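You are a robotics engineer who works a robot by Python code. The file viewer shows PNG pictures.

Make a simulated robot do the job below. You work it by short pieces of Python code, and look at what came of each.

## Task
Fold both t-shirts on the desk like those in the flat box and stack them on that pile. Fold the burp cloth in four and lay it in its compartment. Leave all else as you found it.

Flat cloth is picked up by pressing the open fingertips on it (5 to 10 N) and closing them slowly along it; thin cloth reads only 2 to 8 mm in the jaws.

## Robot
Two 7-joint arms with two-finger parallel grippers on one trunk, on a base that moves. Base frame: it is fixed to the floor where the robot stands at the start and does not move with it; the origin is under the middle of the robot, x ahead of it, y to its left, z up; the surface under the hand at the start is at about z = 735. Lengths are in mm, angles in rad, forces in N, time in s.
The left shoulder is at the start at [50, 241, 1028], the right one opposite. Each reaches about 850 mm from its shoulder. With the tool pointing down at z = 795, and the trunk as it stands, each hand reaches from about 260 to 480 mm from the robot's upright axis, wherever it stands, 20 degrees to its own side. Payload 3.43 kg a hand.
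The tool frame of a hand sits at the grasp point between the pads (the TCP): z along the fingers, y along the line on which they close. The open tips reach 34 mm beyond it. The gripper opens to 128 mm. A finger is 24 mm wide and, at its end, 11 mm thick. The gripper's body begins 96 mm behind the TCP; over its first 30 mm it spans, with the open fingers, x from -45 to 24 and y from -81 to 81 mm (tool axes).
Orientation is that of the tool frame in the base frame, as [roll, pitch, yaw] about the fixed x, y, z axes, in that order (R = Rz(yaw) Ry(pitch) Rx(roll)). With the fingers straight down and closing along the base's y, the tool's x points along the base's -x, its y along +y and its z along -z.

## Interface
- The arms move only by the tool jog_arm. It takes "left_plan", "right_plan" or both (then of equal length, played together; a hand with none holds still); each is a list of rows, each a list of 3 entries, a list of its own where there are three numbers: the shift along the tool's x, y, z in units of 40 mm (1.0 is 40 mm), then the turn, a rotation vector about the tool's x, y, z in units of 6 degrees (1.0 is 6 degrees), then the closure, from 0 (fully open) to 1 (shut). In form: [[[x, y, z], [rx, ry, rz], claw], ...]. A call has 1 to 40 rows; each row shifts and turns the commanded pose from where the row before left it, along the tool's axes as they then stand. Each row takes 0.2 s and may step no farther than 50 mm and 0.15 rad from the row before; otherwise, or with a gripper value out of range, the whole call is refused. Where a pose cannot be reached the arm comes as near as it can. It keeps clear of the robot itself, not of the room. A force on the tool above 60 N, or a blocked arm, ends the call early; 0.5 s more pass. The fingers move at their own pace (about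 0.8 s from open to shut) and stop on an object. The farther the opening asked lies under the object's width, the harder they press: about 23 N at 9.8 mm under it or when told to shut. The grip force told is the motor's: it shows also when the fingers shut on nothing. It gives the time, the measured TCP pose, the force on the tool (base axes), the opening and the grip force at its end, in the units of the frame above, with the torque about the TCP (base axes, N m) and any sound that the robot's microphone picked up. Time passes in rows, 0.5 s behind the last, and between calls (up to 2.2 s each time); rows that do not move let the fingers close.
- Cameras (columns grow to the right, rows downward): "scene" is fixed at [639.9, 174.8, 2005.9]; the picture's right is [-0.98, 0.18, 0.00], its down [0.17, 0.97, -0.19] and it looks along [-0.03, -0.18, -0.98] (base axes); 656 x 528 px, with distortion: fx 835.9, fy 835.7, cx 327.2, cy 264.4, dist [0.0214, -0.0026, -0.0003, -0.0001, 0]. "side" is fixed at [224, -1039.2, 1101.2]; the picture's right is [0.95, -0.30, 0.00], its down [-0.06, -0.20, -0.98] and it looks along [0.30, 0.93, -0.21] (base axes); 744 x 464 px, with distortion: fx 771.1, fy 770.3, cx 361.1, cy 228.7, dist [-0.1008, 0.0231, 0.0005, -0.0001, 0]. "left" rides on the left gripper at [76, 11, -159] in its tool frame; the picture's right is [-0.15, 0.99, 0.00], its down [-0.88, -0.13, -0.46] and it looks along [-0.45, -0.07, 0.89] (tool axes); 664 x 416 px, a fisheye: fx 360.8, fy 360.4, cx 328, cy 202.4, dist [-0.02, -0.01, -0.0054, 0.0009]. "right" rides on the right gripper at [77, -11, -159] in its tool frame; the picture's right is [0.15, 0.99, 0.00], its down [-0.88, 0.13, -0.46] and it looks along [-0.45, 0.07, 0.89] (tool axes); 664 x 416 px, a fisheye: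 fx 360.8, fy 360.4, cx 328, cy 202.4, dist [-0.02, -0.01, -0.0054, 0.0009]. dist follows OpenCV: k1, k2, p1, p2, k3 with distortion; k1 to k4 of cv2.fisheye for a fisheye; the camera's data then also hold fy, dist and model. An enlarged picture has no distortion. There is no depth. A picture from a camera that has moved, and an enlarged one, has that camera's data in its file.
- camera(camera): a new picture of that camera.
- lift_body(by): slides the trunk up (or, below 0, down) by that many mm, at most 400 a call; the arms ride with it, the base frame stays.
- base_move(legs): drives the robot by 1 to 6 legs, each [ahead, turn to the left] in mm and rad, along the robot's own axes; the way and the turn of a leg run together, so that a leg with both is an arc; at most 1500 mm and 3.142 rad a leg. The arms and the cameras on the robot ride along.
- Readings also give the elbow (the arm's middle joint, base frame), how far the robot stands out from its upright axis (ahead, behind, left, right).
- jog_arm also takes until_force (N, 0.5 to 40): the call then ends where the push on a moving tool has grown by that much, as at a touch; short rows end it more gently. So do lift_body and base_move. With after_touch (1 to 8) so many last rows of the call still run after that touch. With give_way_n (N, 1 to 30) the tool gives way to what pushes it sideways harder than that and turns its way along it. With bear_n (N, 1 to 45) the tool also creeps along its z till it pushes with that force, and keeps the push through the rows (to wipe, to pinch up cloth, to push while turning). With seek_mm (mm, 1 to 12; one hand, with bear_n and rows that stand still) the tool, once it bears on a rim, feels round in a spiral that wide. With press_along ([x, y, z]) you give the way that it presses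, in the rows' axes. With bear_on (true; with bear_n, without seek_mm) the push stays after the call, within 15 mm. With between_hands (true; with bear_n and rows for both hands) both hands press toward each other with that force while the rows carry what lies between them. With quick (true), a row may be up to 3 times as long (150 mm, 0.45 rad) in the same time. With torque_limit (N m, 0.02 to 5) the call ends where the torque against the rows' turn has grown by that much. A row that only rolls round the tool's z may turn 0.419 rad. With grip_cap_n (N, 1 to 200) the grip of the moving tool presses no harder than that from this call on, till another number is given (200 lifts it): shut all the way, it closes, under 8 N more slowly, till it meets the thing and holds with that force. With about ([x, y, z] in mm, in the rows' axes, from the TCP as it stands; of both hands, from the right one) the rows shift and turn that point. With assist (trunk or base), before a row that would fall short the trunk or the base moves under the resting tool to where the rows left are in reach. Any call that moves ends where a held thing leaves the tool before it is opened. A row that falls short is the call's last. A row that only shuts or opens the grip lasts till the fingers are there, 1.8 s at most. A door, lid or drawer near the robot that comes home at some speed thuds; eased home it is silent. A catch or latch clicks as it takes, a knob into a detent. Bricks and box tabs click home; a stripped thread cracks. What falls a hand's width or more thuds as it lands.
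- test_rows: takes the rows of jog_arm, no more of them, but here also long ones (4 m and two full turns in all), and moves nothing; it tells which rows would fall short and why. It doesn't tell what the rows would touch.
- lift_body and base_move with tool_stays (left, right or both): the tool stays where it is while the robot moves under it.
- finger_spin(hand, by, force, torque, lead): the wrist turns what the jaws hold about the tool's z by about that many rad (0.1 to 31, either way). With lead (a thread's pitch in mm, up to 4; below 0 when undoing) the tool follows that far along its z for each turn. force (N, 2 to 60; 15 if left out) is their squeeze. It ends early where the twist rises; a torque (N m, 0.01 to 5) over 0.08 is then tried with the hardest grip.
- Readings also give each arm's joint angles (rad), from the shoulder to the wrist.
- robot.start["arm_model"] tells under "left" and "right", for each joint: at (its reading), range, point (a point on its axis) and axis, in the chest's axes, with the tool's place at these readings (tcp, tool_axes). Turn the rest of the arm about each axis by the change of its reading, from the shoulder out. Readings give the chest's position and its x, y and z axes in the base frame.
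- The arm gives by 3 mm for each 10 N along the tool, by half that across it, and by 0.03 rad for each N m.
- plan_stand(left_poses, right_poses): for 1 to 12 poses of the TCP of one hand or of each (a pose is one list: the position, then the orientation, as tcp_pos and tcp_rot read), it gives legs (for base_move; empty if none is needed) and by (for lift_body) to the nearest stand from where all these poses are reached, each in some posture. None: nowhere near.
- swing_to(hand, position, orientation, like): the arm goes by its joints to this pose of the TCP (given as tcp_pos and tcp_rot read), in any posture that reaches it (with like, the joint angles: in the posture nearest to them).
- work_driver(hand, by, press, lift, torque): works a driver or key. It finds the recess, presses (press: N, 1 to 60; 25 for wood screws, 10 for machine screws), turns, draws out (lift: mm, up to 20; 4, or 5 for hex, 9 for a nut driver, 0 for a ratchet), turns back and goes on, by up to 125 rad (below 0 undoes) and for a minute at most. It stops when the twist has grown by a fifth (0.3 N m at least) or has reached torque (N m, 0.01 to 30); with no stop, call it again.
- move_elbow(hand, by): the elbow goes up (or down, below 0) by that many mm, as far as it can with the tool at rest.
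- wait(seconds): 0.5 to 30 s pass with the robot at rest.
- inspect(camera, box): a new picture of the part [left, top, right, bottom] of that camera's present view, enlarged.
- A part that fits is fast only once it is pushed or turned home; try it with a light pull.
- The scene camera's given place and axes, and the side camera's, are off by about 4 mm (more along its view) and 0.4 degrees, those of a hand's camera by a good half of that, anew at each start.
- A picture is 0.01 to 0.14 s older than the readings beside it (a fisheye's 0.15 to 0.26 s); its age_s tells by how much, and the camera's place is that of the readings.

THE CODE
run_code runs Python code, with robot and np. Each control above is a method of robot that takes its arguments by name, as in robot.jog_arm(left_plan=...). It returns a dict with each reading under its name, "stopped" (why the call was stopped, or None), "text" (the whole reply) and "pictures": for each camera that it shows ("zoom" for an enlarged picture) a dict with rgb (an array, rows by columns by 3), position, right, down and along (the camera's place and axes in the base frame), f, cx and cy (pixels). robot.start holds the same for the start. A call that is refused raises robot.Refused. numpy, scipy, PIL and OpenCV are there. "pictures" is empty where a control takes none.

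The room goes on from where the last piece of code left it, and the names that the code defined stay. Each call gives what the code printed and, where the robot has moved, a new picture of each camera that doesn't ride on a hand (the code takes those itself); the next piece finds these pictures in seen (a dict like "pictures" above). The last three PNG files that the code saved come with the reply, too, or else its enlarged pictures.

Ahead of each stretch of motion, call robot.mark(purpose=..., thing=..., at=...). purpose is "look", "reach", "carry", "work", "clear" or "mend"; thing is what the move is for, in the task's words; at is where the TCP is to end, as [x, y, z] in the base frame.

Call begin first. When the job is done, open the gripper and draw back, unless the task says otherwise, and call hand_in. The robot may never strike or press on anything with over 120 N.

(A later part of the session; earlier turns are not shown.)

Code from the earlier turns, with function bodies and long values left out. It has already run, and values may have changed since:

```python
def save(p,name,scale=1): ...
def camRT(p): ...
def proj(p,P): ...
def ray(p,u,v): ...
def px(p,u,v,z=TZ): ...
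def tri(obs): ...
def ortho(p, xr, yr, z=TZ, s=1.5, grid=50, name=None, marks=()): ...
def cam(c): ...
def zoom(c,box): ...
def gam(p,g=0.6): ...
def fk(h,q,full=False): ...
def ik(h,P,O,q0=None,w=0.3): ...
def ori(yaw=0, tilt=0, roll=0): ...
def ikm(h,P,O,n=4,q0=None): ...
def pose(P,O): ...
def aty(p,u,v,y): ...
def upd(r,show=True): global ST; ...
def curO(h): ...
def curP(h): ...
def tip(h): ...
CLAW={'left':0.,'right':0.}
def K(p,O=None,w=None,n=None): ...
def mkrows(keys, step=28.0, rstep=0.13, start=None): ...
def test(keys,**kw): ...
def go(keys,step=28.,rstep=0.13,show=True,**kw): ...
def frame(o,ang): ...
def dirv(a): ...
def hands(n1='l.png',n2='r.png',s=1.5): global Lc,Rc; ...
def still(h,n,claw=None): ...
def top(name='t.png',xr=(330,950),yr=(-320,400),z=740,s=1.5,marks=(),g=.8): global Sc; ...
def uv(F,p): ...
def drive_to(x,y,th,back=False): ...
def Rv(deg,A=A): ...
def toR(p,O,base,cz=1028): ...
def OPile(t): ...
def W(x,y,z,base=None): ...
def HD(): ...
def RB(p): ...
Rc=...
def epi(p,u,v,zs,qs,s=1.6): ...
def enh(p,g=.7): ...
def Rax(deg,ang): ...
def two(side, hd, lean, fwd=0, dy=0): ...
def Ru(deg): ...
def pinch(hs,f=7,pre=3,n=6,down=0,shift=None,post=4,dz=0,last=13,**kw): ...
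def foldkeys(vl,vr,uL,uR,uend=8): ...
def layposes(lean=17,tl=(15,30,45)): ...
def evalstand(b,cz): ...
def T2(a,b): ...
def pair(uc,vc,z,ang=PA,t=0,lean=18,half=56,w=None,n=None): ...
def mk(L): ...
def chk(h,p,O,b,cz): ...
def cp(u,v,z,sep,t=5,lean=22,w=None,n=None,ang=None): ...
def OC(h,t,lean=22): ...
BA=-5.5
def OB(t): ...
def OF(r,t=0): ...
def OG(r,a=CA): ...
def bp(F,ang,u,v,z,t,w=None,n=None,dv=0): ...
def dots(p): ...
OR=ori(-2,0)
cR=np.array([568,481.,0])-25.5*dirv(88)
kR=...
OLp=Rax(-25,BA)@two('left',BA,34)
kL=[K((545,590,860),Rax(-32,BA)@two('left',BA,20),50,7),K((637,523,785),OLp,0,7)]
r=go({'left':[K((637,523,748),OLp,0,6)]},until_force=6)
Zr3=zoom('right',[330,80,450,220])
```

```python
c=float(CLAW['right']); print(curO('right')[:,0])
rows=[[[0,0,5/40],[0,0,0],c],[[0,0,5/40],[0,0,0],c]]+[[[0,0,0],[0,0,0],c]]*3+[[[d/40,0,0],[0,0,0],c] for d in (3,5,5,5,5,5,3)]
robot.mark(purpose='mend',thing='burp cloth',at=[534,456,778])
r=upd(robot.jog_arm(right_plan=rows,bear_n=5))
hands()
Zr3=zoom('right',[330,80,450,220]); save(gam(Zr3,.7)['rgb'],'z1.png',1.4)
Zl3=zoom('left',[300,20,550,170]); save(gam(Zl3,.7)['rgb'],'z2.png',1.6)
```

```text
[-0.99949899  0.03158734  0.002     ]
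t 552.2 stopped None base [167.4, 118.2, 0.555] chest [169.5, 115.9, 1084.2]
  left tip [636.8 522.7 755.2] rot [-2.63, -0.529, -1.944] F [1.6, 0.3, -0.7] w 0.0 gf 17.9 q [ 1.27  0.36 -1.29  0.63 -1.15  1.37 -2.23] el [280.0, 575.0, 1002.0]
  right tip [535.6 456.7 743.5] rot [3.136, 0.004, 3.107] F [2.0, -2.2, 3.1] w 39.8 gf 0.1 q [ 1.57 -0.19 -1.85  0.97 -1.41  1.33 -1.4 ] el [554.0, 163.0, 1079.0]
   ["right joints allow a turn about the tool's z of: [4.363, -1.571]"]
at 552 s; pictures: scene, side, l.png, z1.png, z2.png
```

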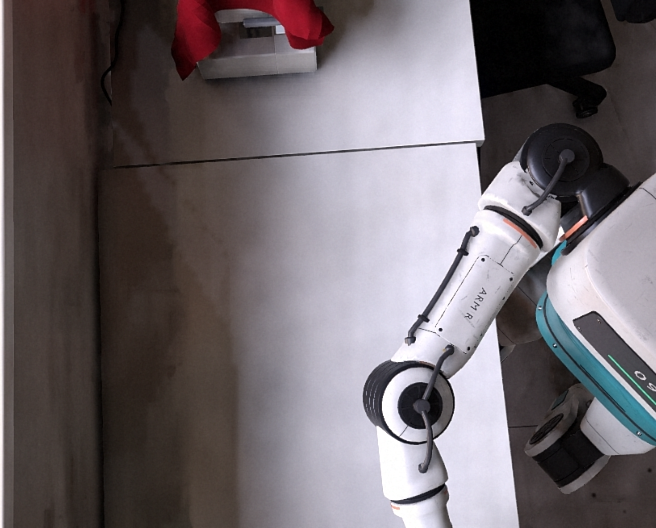

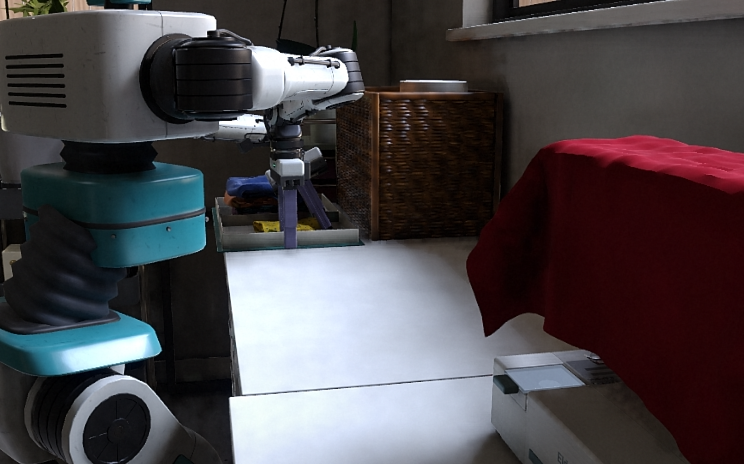

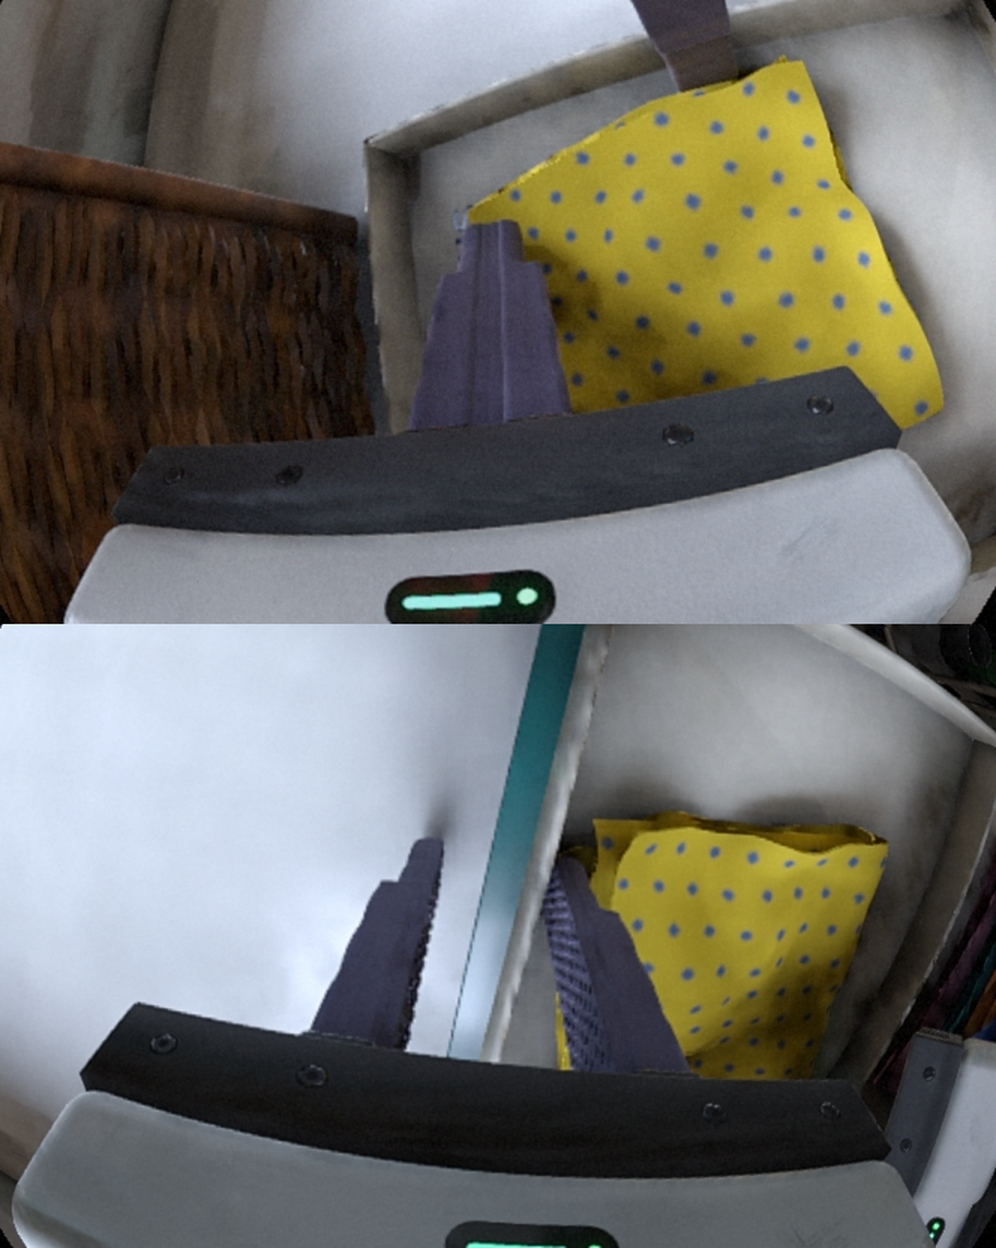

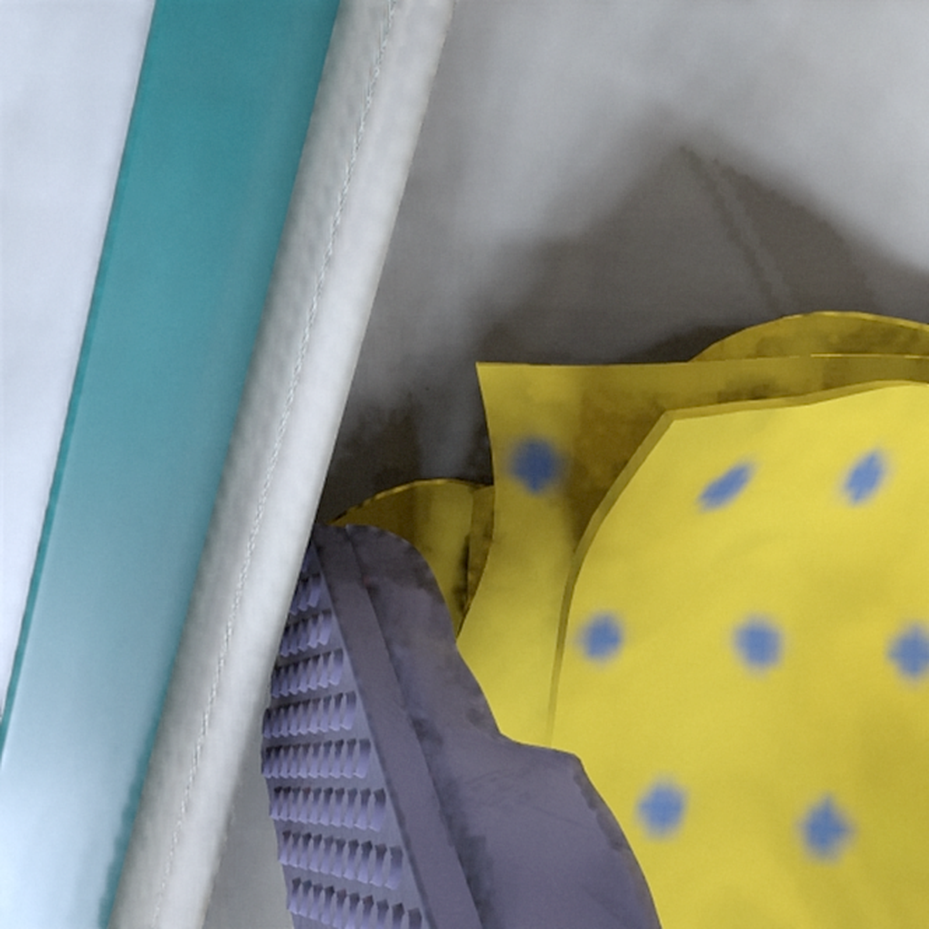

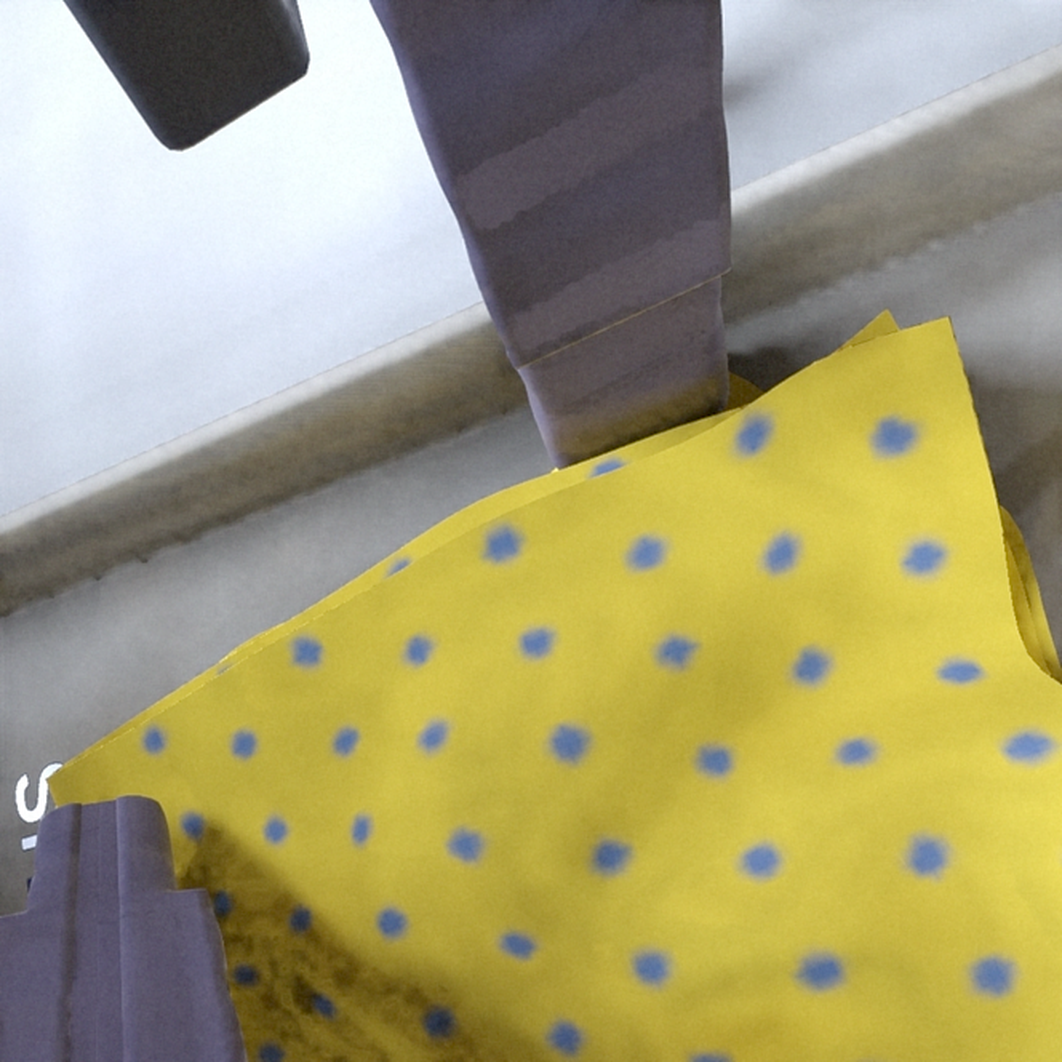

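```python
pr=tip('right'); pl=tip('left')
kR2=[K(pr+[0,0,12],OR,40,2),K(pr+[0,0,50],OR,40,2),K((530,440,880),Rax(-12,90)@ori(-2,0),100,6)]
kL2=[K(pl+[0,0,12],OLp,0,2),K(pl+[-8,8,50],OLp,10,2),K((530,610,885),Rax(-20,BA)@two('left',BA,8),100,6)]
r=test({'left':kL2,'right':kR2})
if 'every row' in r['text']:
    robot.mark(purpose='clear',thing='burp cloth',at=[530,433,913])
    go({'left':kL2,'right':kR2})
    hands()
    q=proj(Rc,np.array([[470,465,745],[470,645,745],[665,465,745],[665,645,760.]])); lo=np.maximum(q.min(0),0); hi=np.minimum(q.max(0),[663,415])
    Zr4=zoom('right',[*lo,*hi]); save(gam(Zr4,.8)['rgb'],'z1.png',1.6)
    Z=zoom('side',[205,160,375,270]); save(gam(Z,.7)['rgb'],'z.png',1.5)
```

```text
10 rows: every row is in reach
t 554.7 stopped None base [167.4, 118.3, 0.555] chest [170.0, 116.3, 1084.1]
  left tip [530.5 611.  883.9] rot [-2.787, -0.136, -1.71] F [2.0, 0.2, -2.8] w 99.6 gf 0.2 q [ 1.54  0.88 -1.36  1.48 -1.44  1.41 -1.64] el [147.0, 652.0, 1082.0]
  right tip [529.2 440.3 877.6] rot [2.939, -0.012, 3.112] F [-0.3, -0.2, -0.8] w 99.6 gf 0.2 q [ 1.8   0.08 -1.68  1.41 -1.38  1.32 -1.24] el [599.0, 93.0, 1154.0]
   ["left joints allow a turn about the tool's z of: [1.222, -4.712]", "right joints allow a turn about the tool's z of: [4.712, -1.745]"]
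at 555 s; pictures: scene, side, l.png, z1.png, z.png
```

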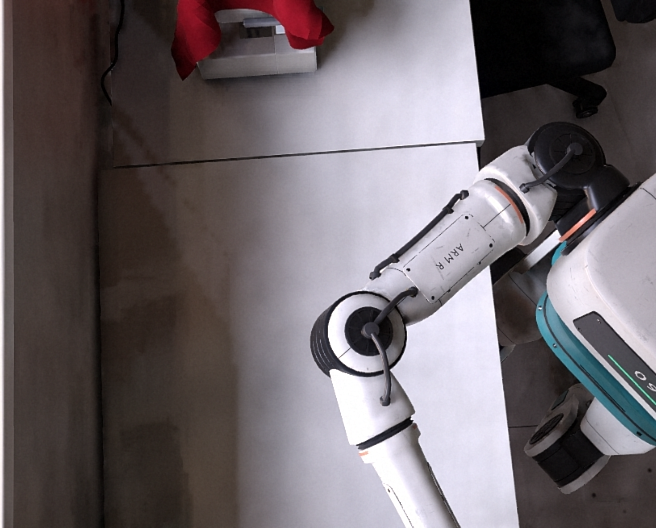

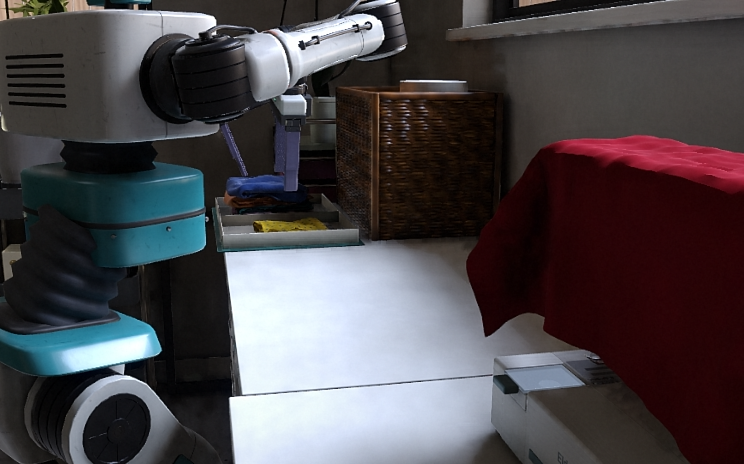

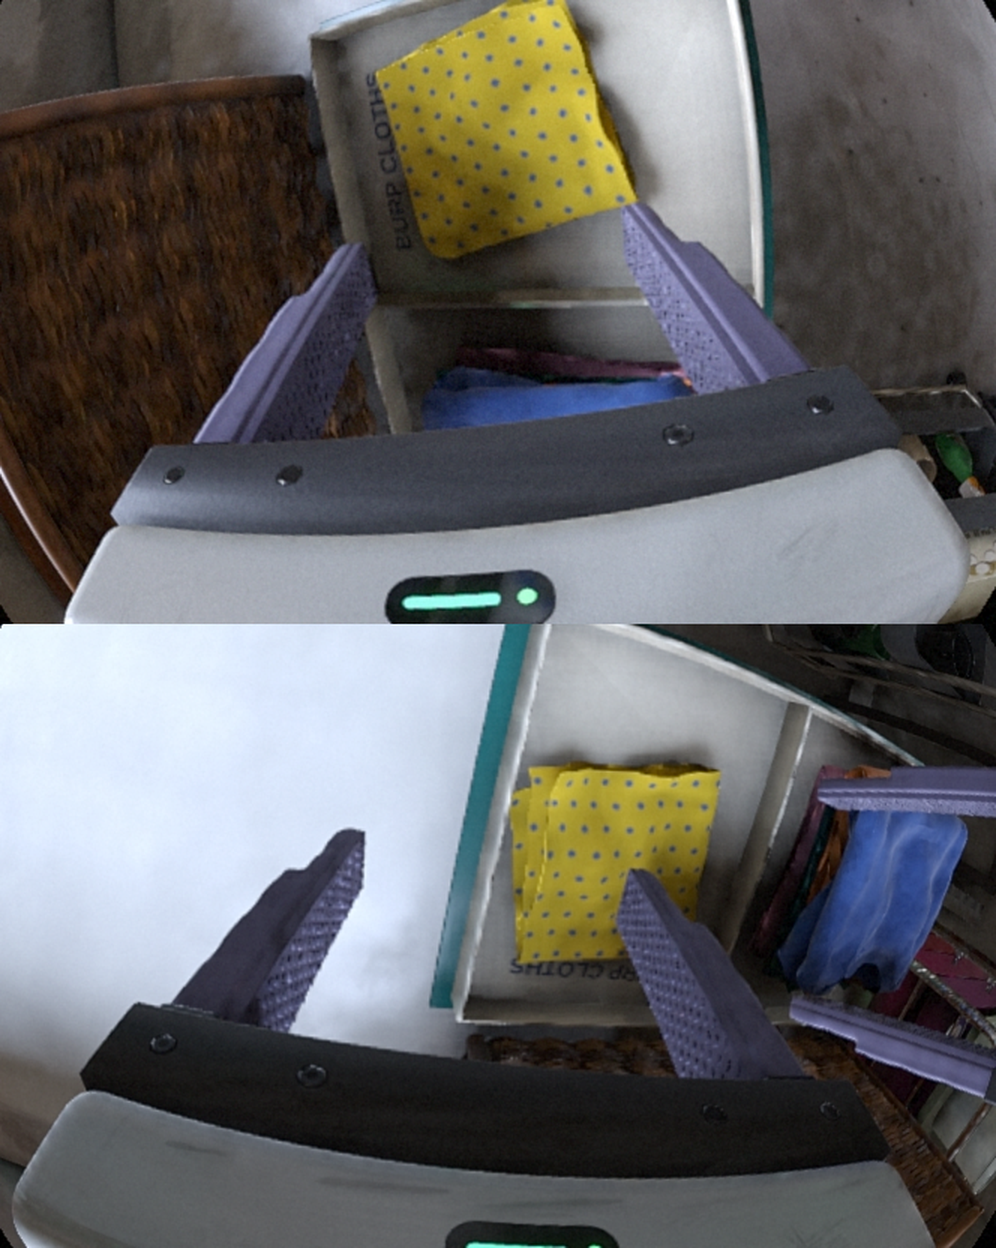

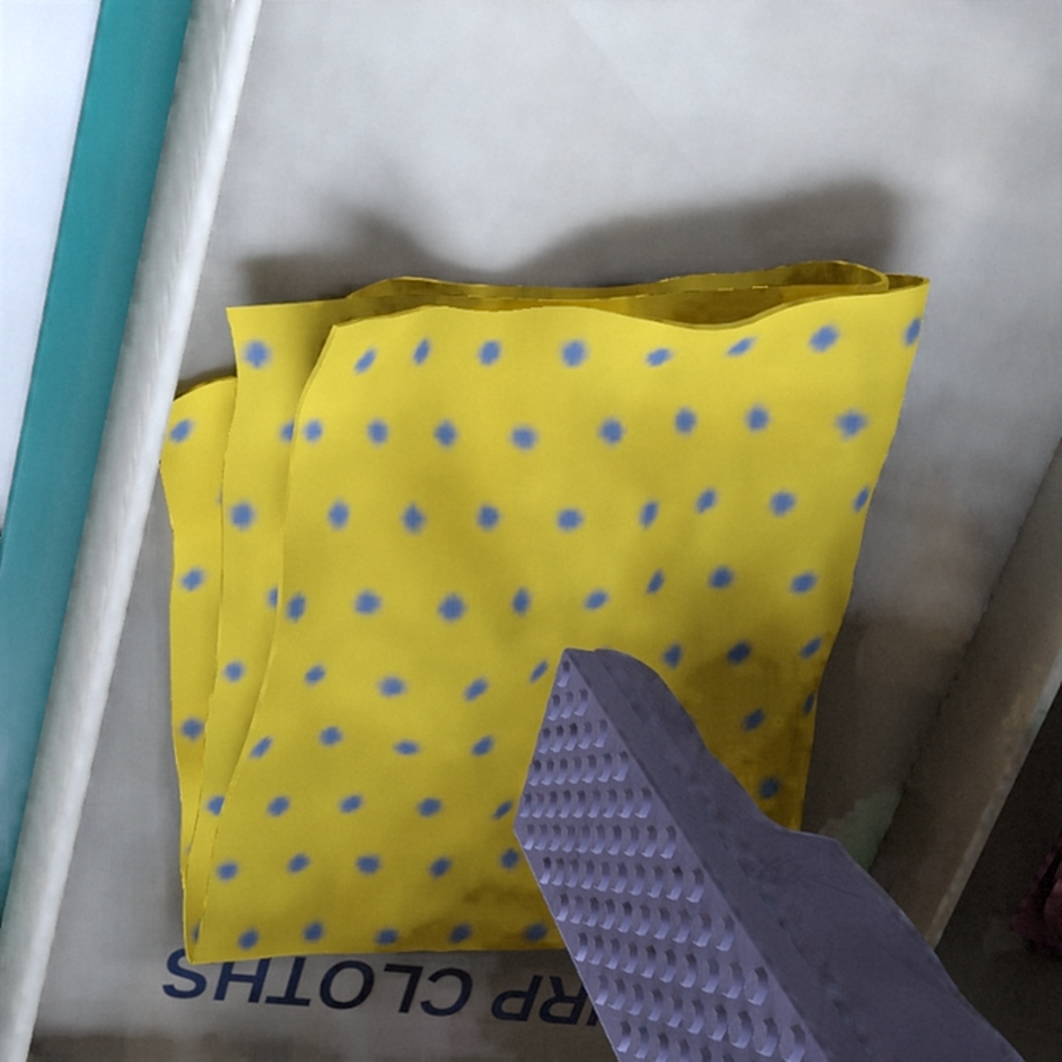

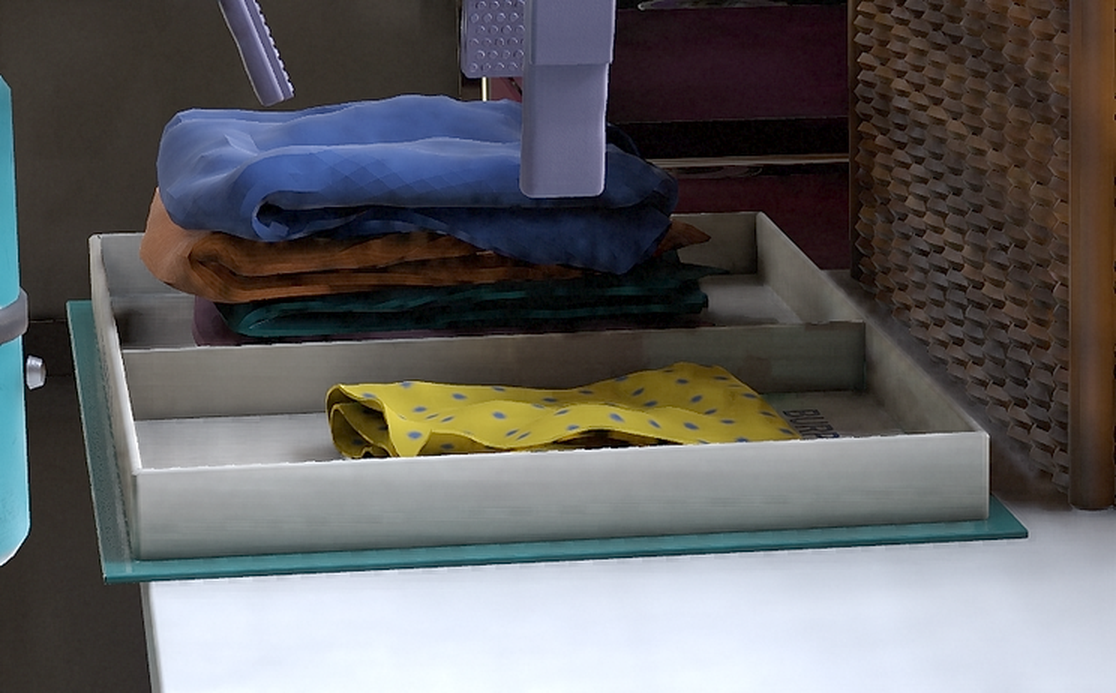

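```python
Zp=zoom('right',[490,80,663,270]); save(gam(Zp,.7)['rgb'],'z1.png',1.3)
kR3=[K((470,340,935),Rax(-12,90)@ori(-2,0),128,6)]
kL3=[K((415,590,965),Rax(-20,BA)@two('left',BA,8),128,6)]
r=test({'left':kL3,'right':kR3})
if 'every row' in r['text']:
    robot.mark(purpose='clear',thing='burp cloth',at=[470,333,968])
    go({'left':kL3,'right':kR3})
    hands()
    Z=zoom('side',[195,150,385,280]); save(gam(Z,.7)['rgb'],'z.png',1.4)
```

```text
6 rows: every row is in reach
t 556.4 stopped None base [167.4, 118.2, 0.555] chest [169.9, 116.3, 1084.2]
  left tip [415.3 590.6 965.2] rot [-2.791, -0.131, -1.717] F [2.1, 1.0, -3.1] w 128.1 gf 0.0 q [ 1.69  1.18 -1.28  1.84 -1.29  1.59 -1.53] el [50.0, 655.0, 1106.0]
  right tip [470.4 338.9 935.3] rot [2.934, -0.005, 3.11] F [-0.3, 0.1, -0.8] w 127.4 gf 0.0 q [ 1.97  0.31 -1.6   1.9  -1.29  1.36 -0.96] el [615.0, 20.0, 1202.0]
   ["left joints allow a turn about the tool's z of: [1.396, -4.538]", "right joints allow a turn about the tool's z of: [5.061, -2.094]"]
at 556 s; pictures: scene, side, z1.png, l.png, z.png
```

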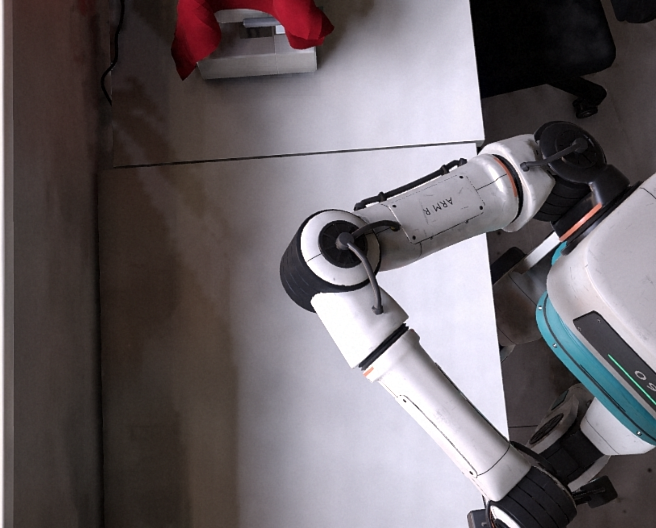

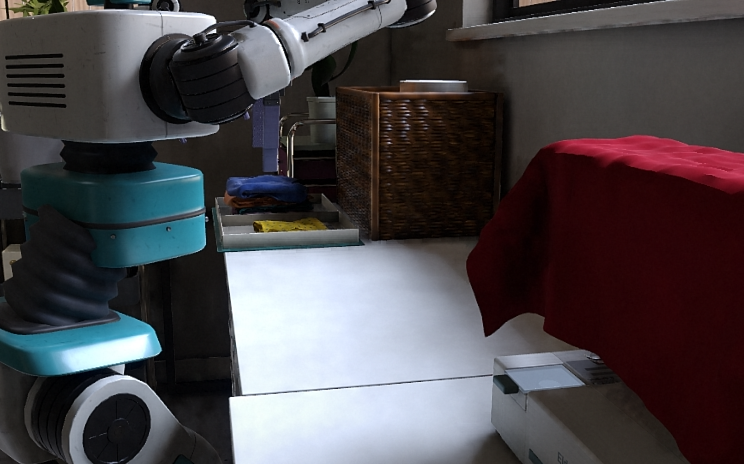

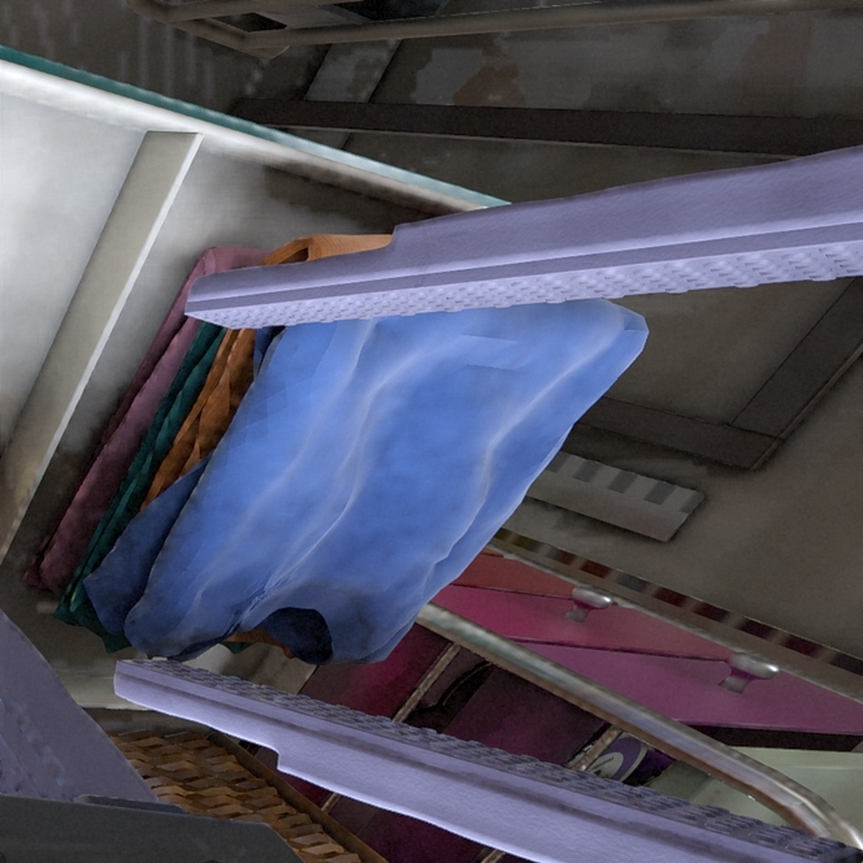

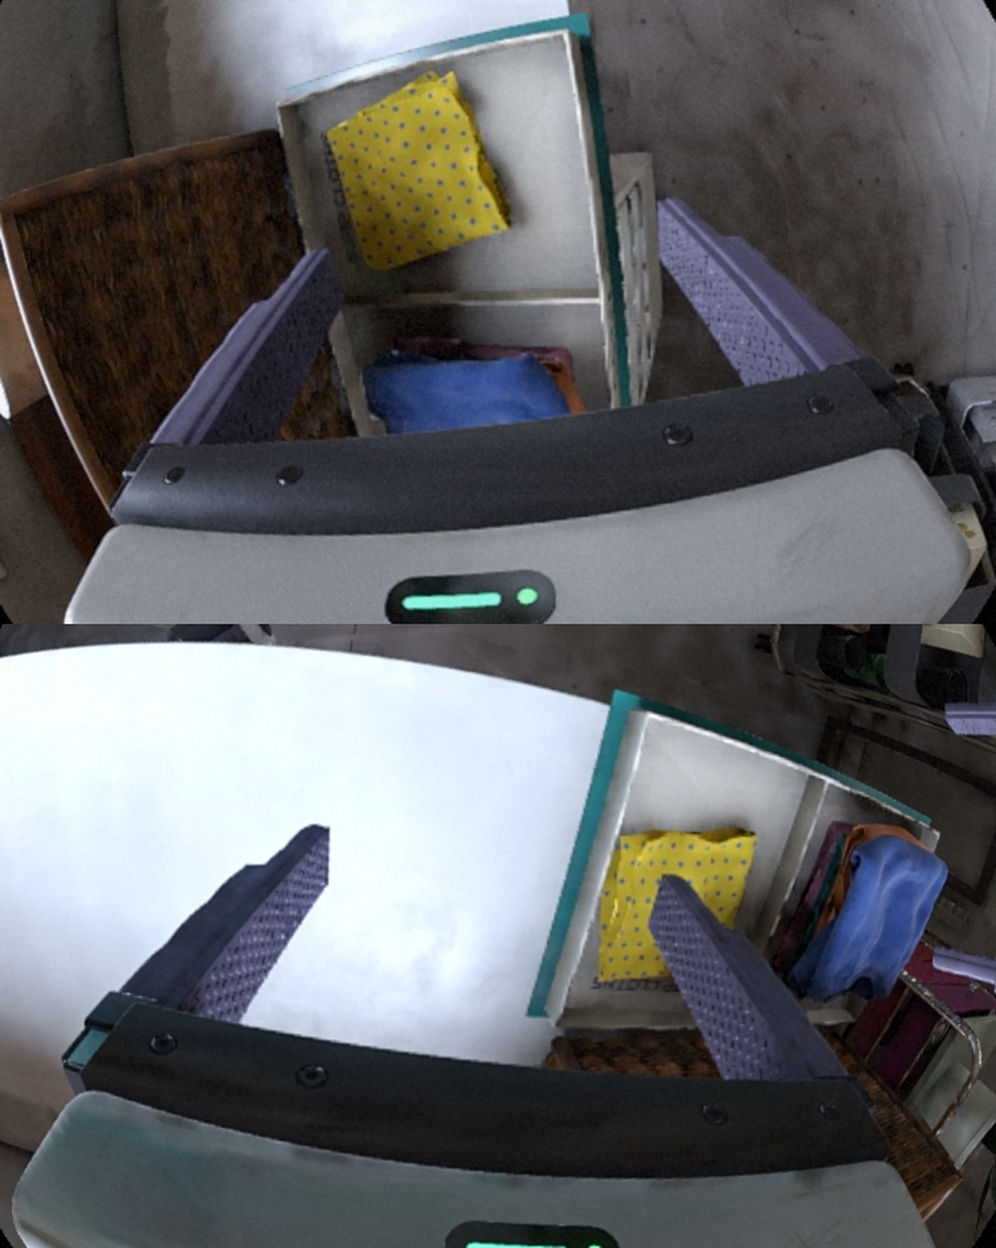

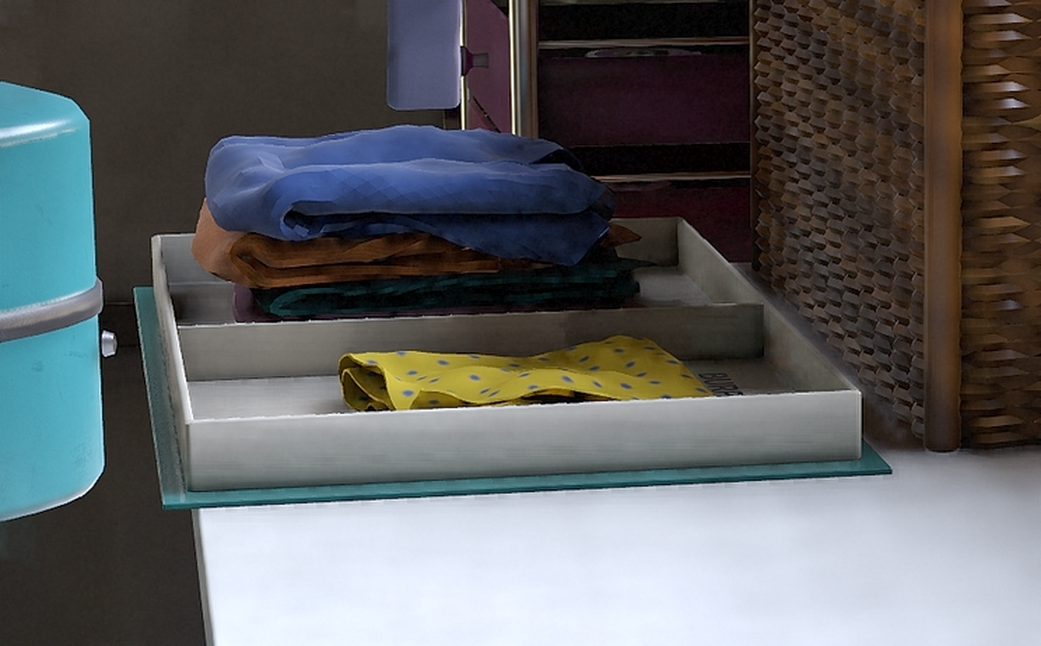

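Request:
hand_in()

```text
Handed in.
```

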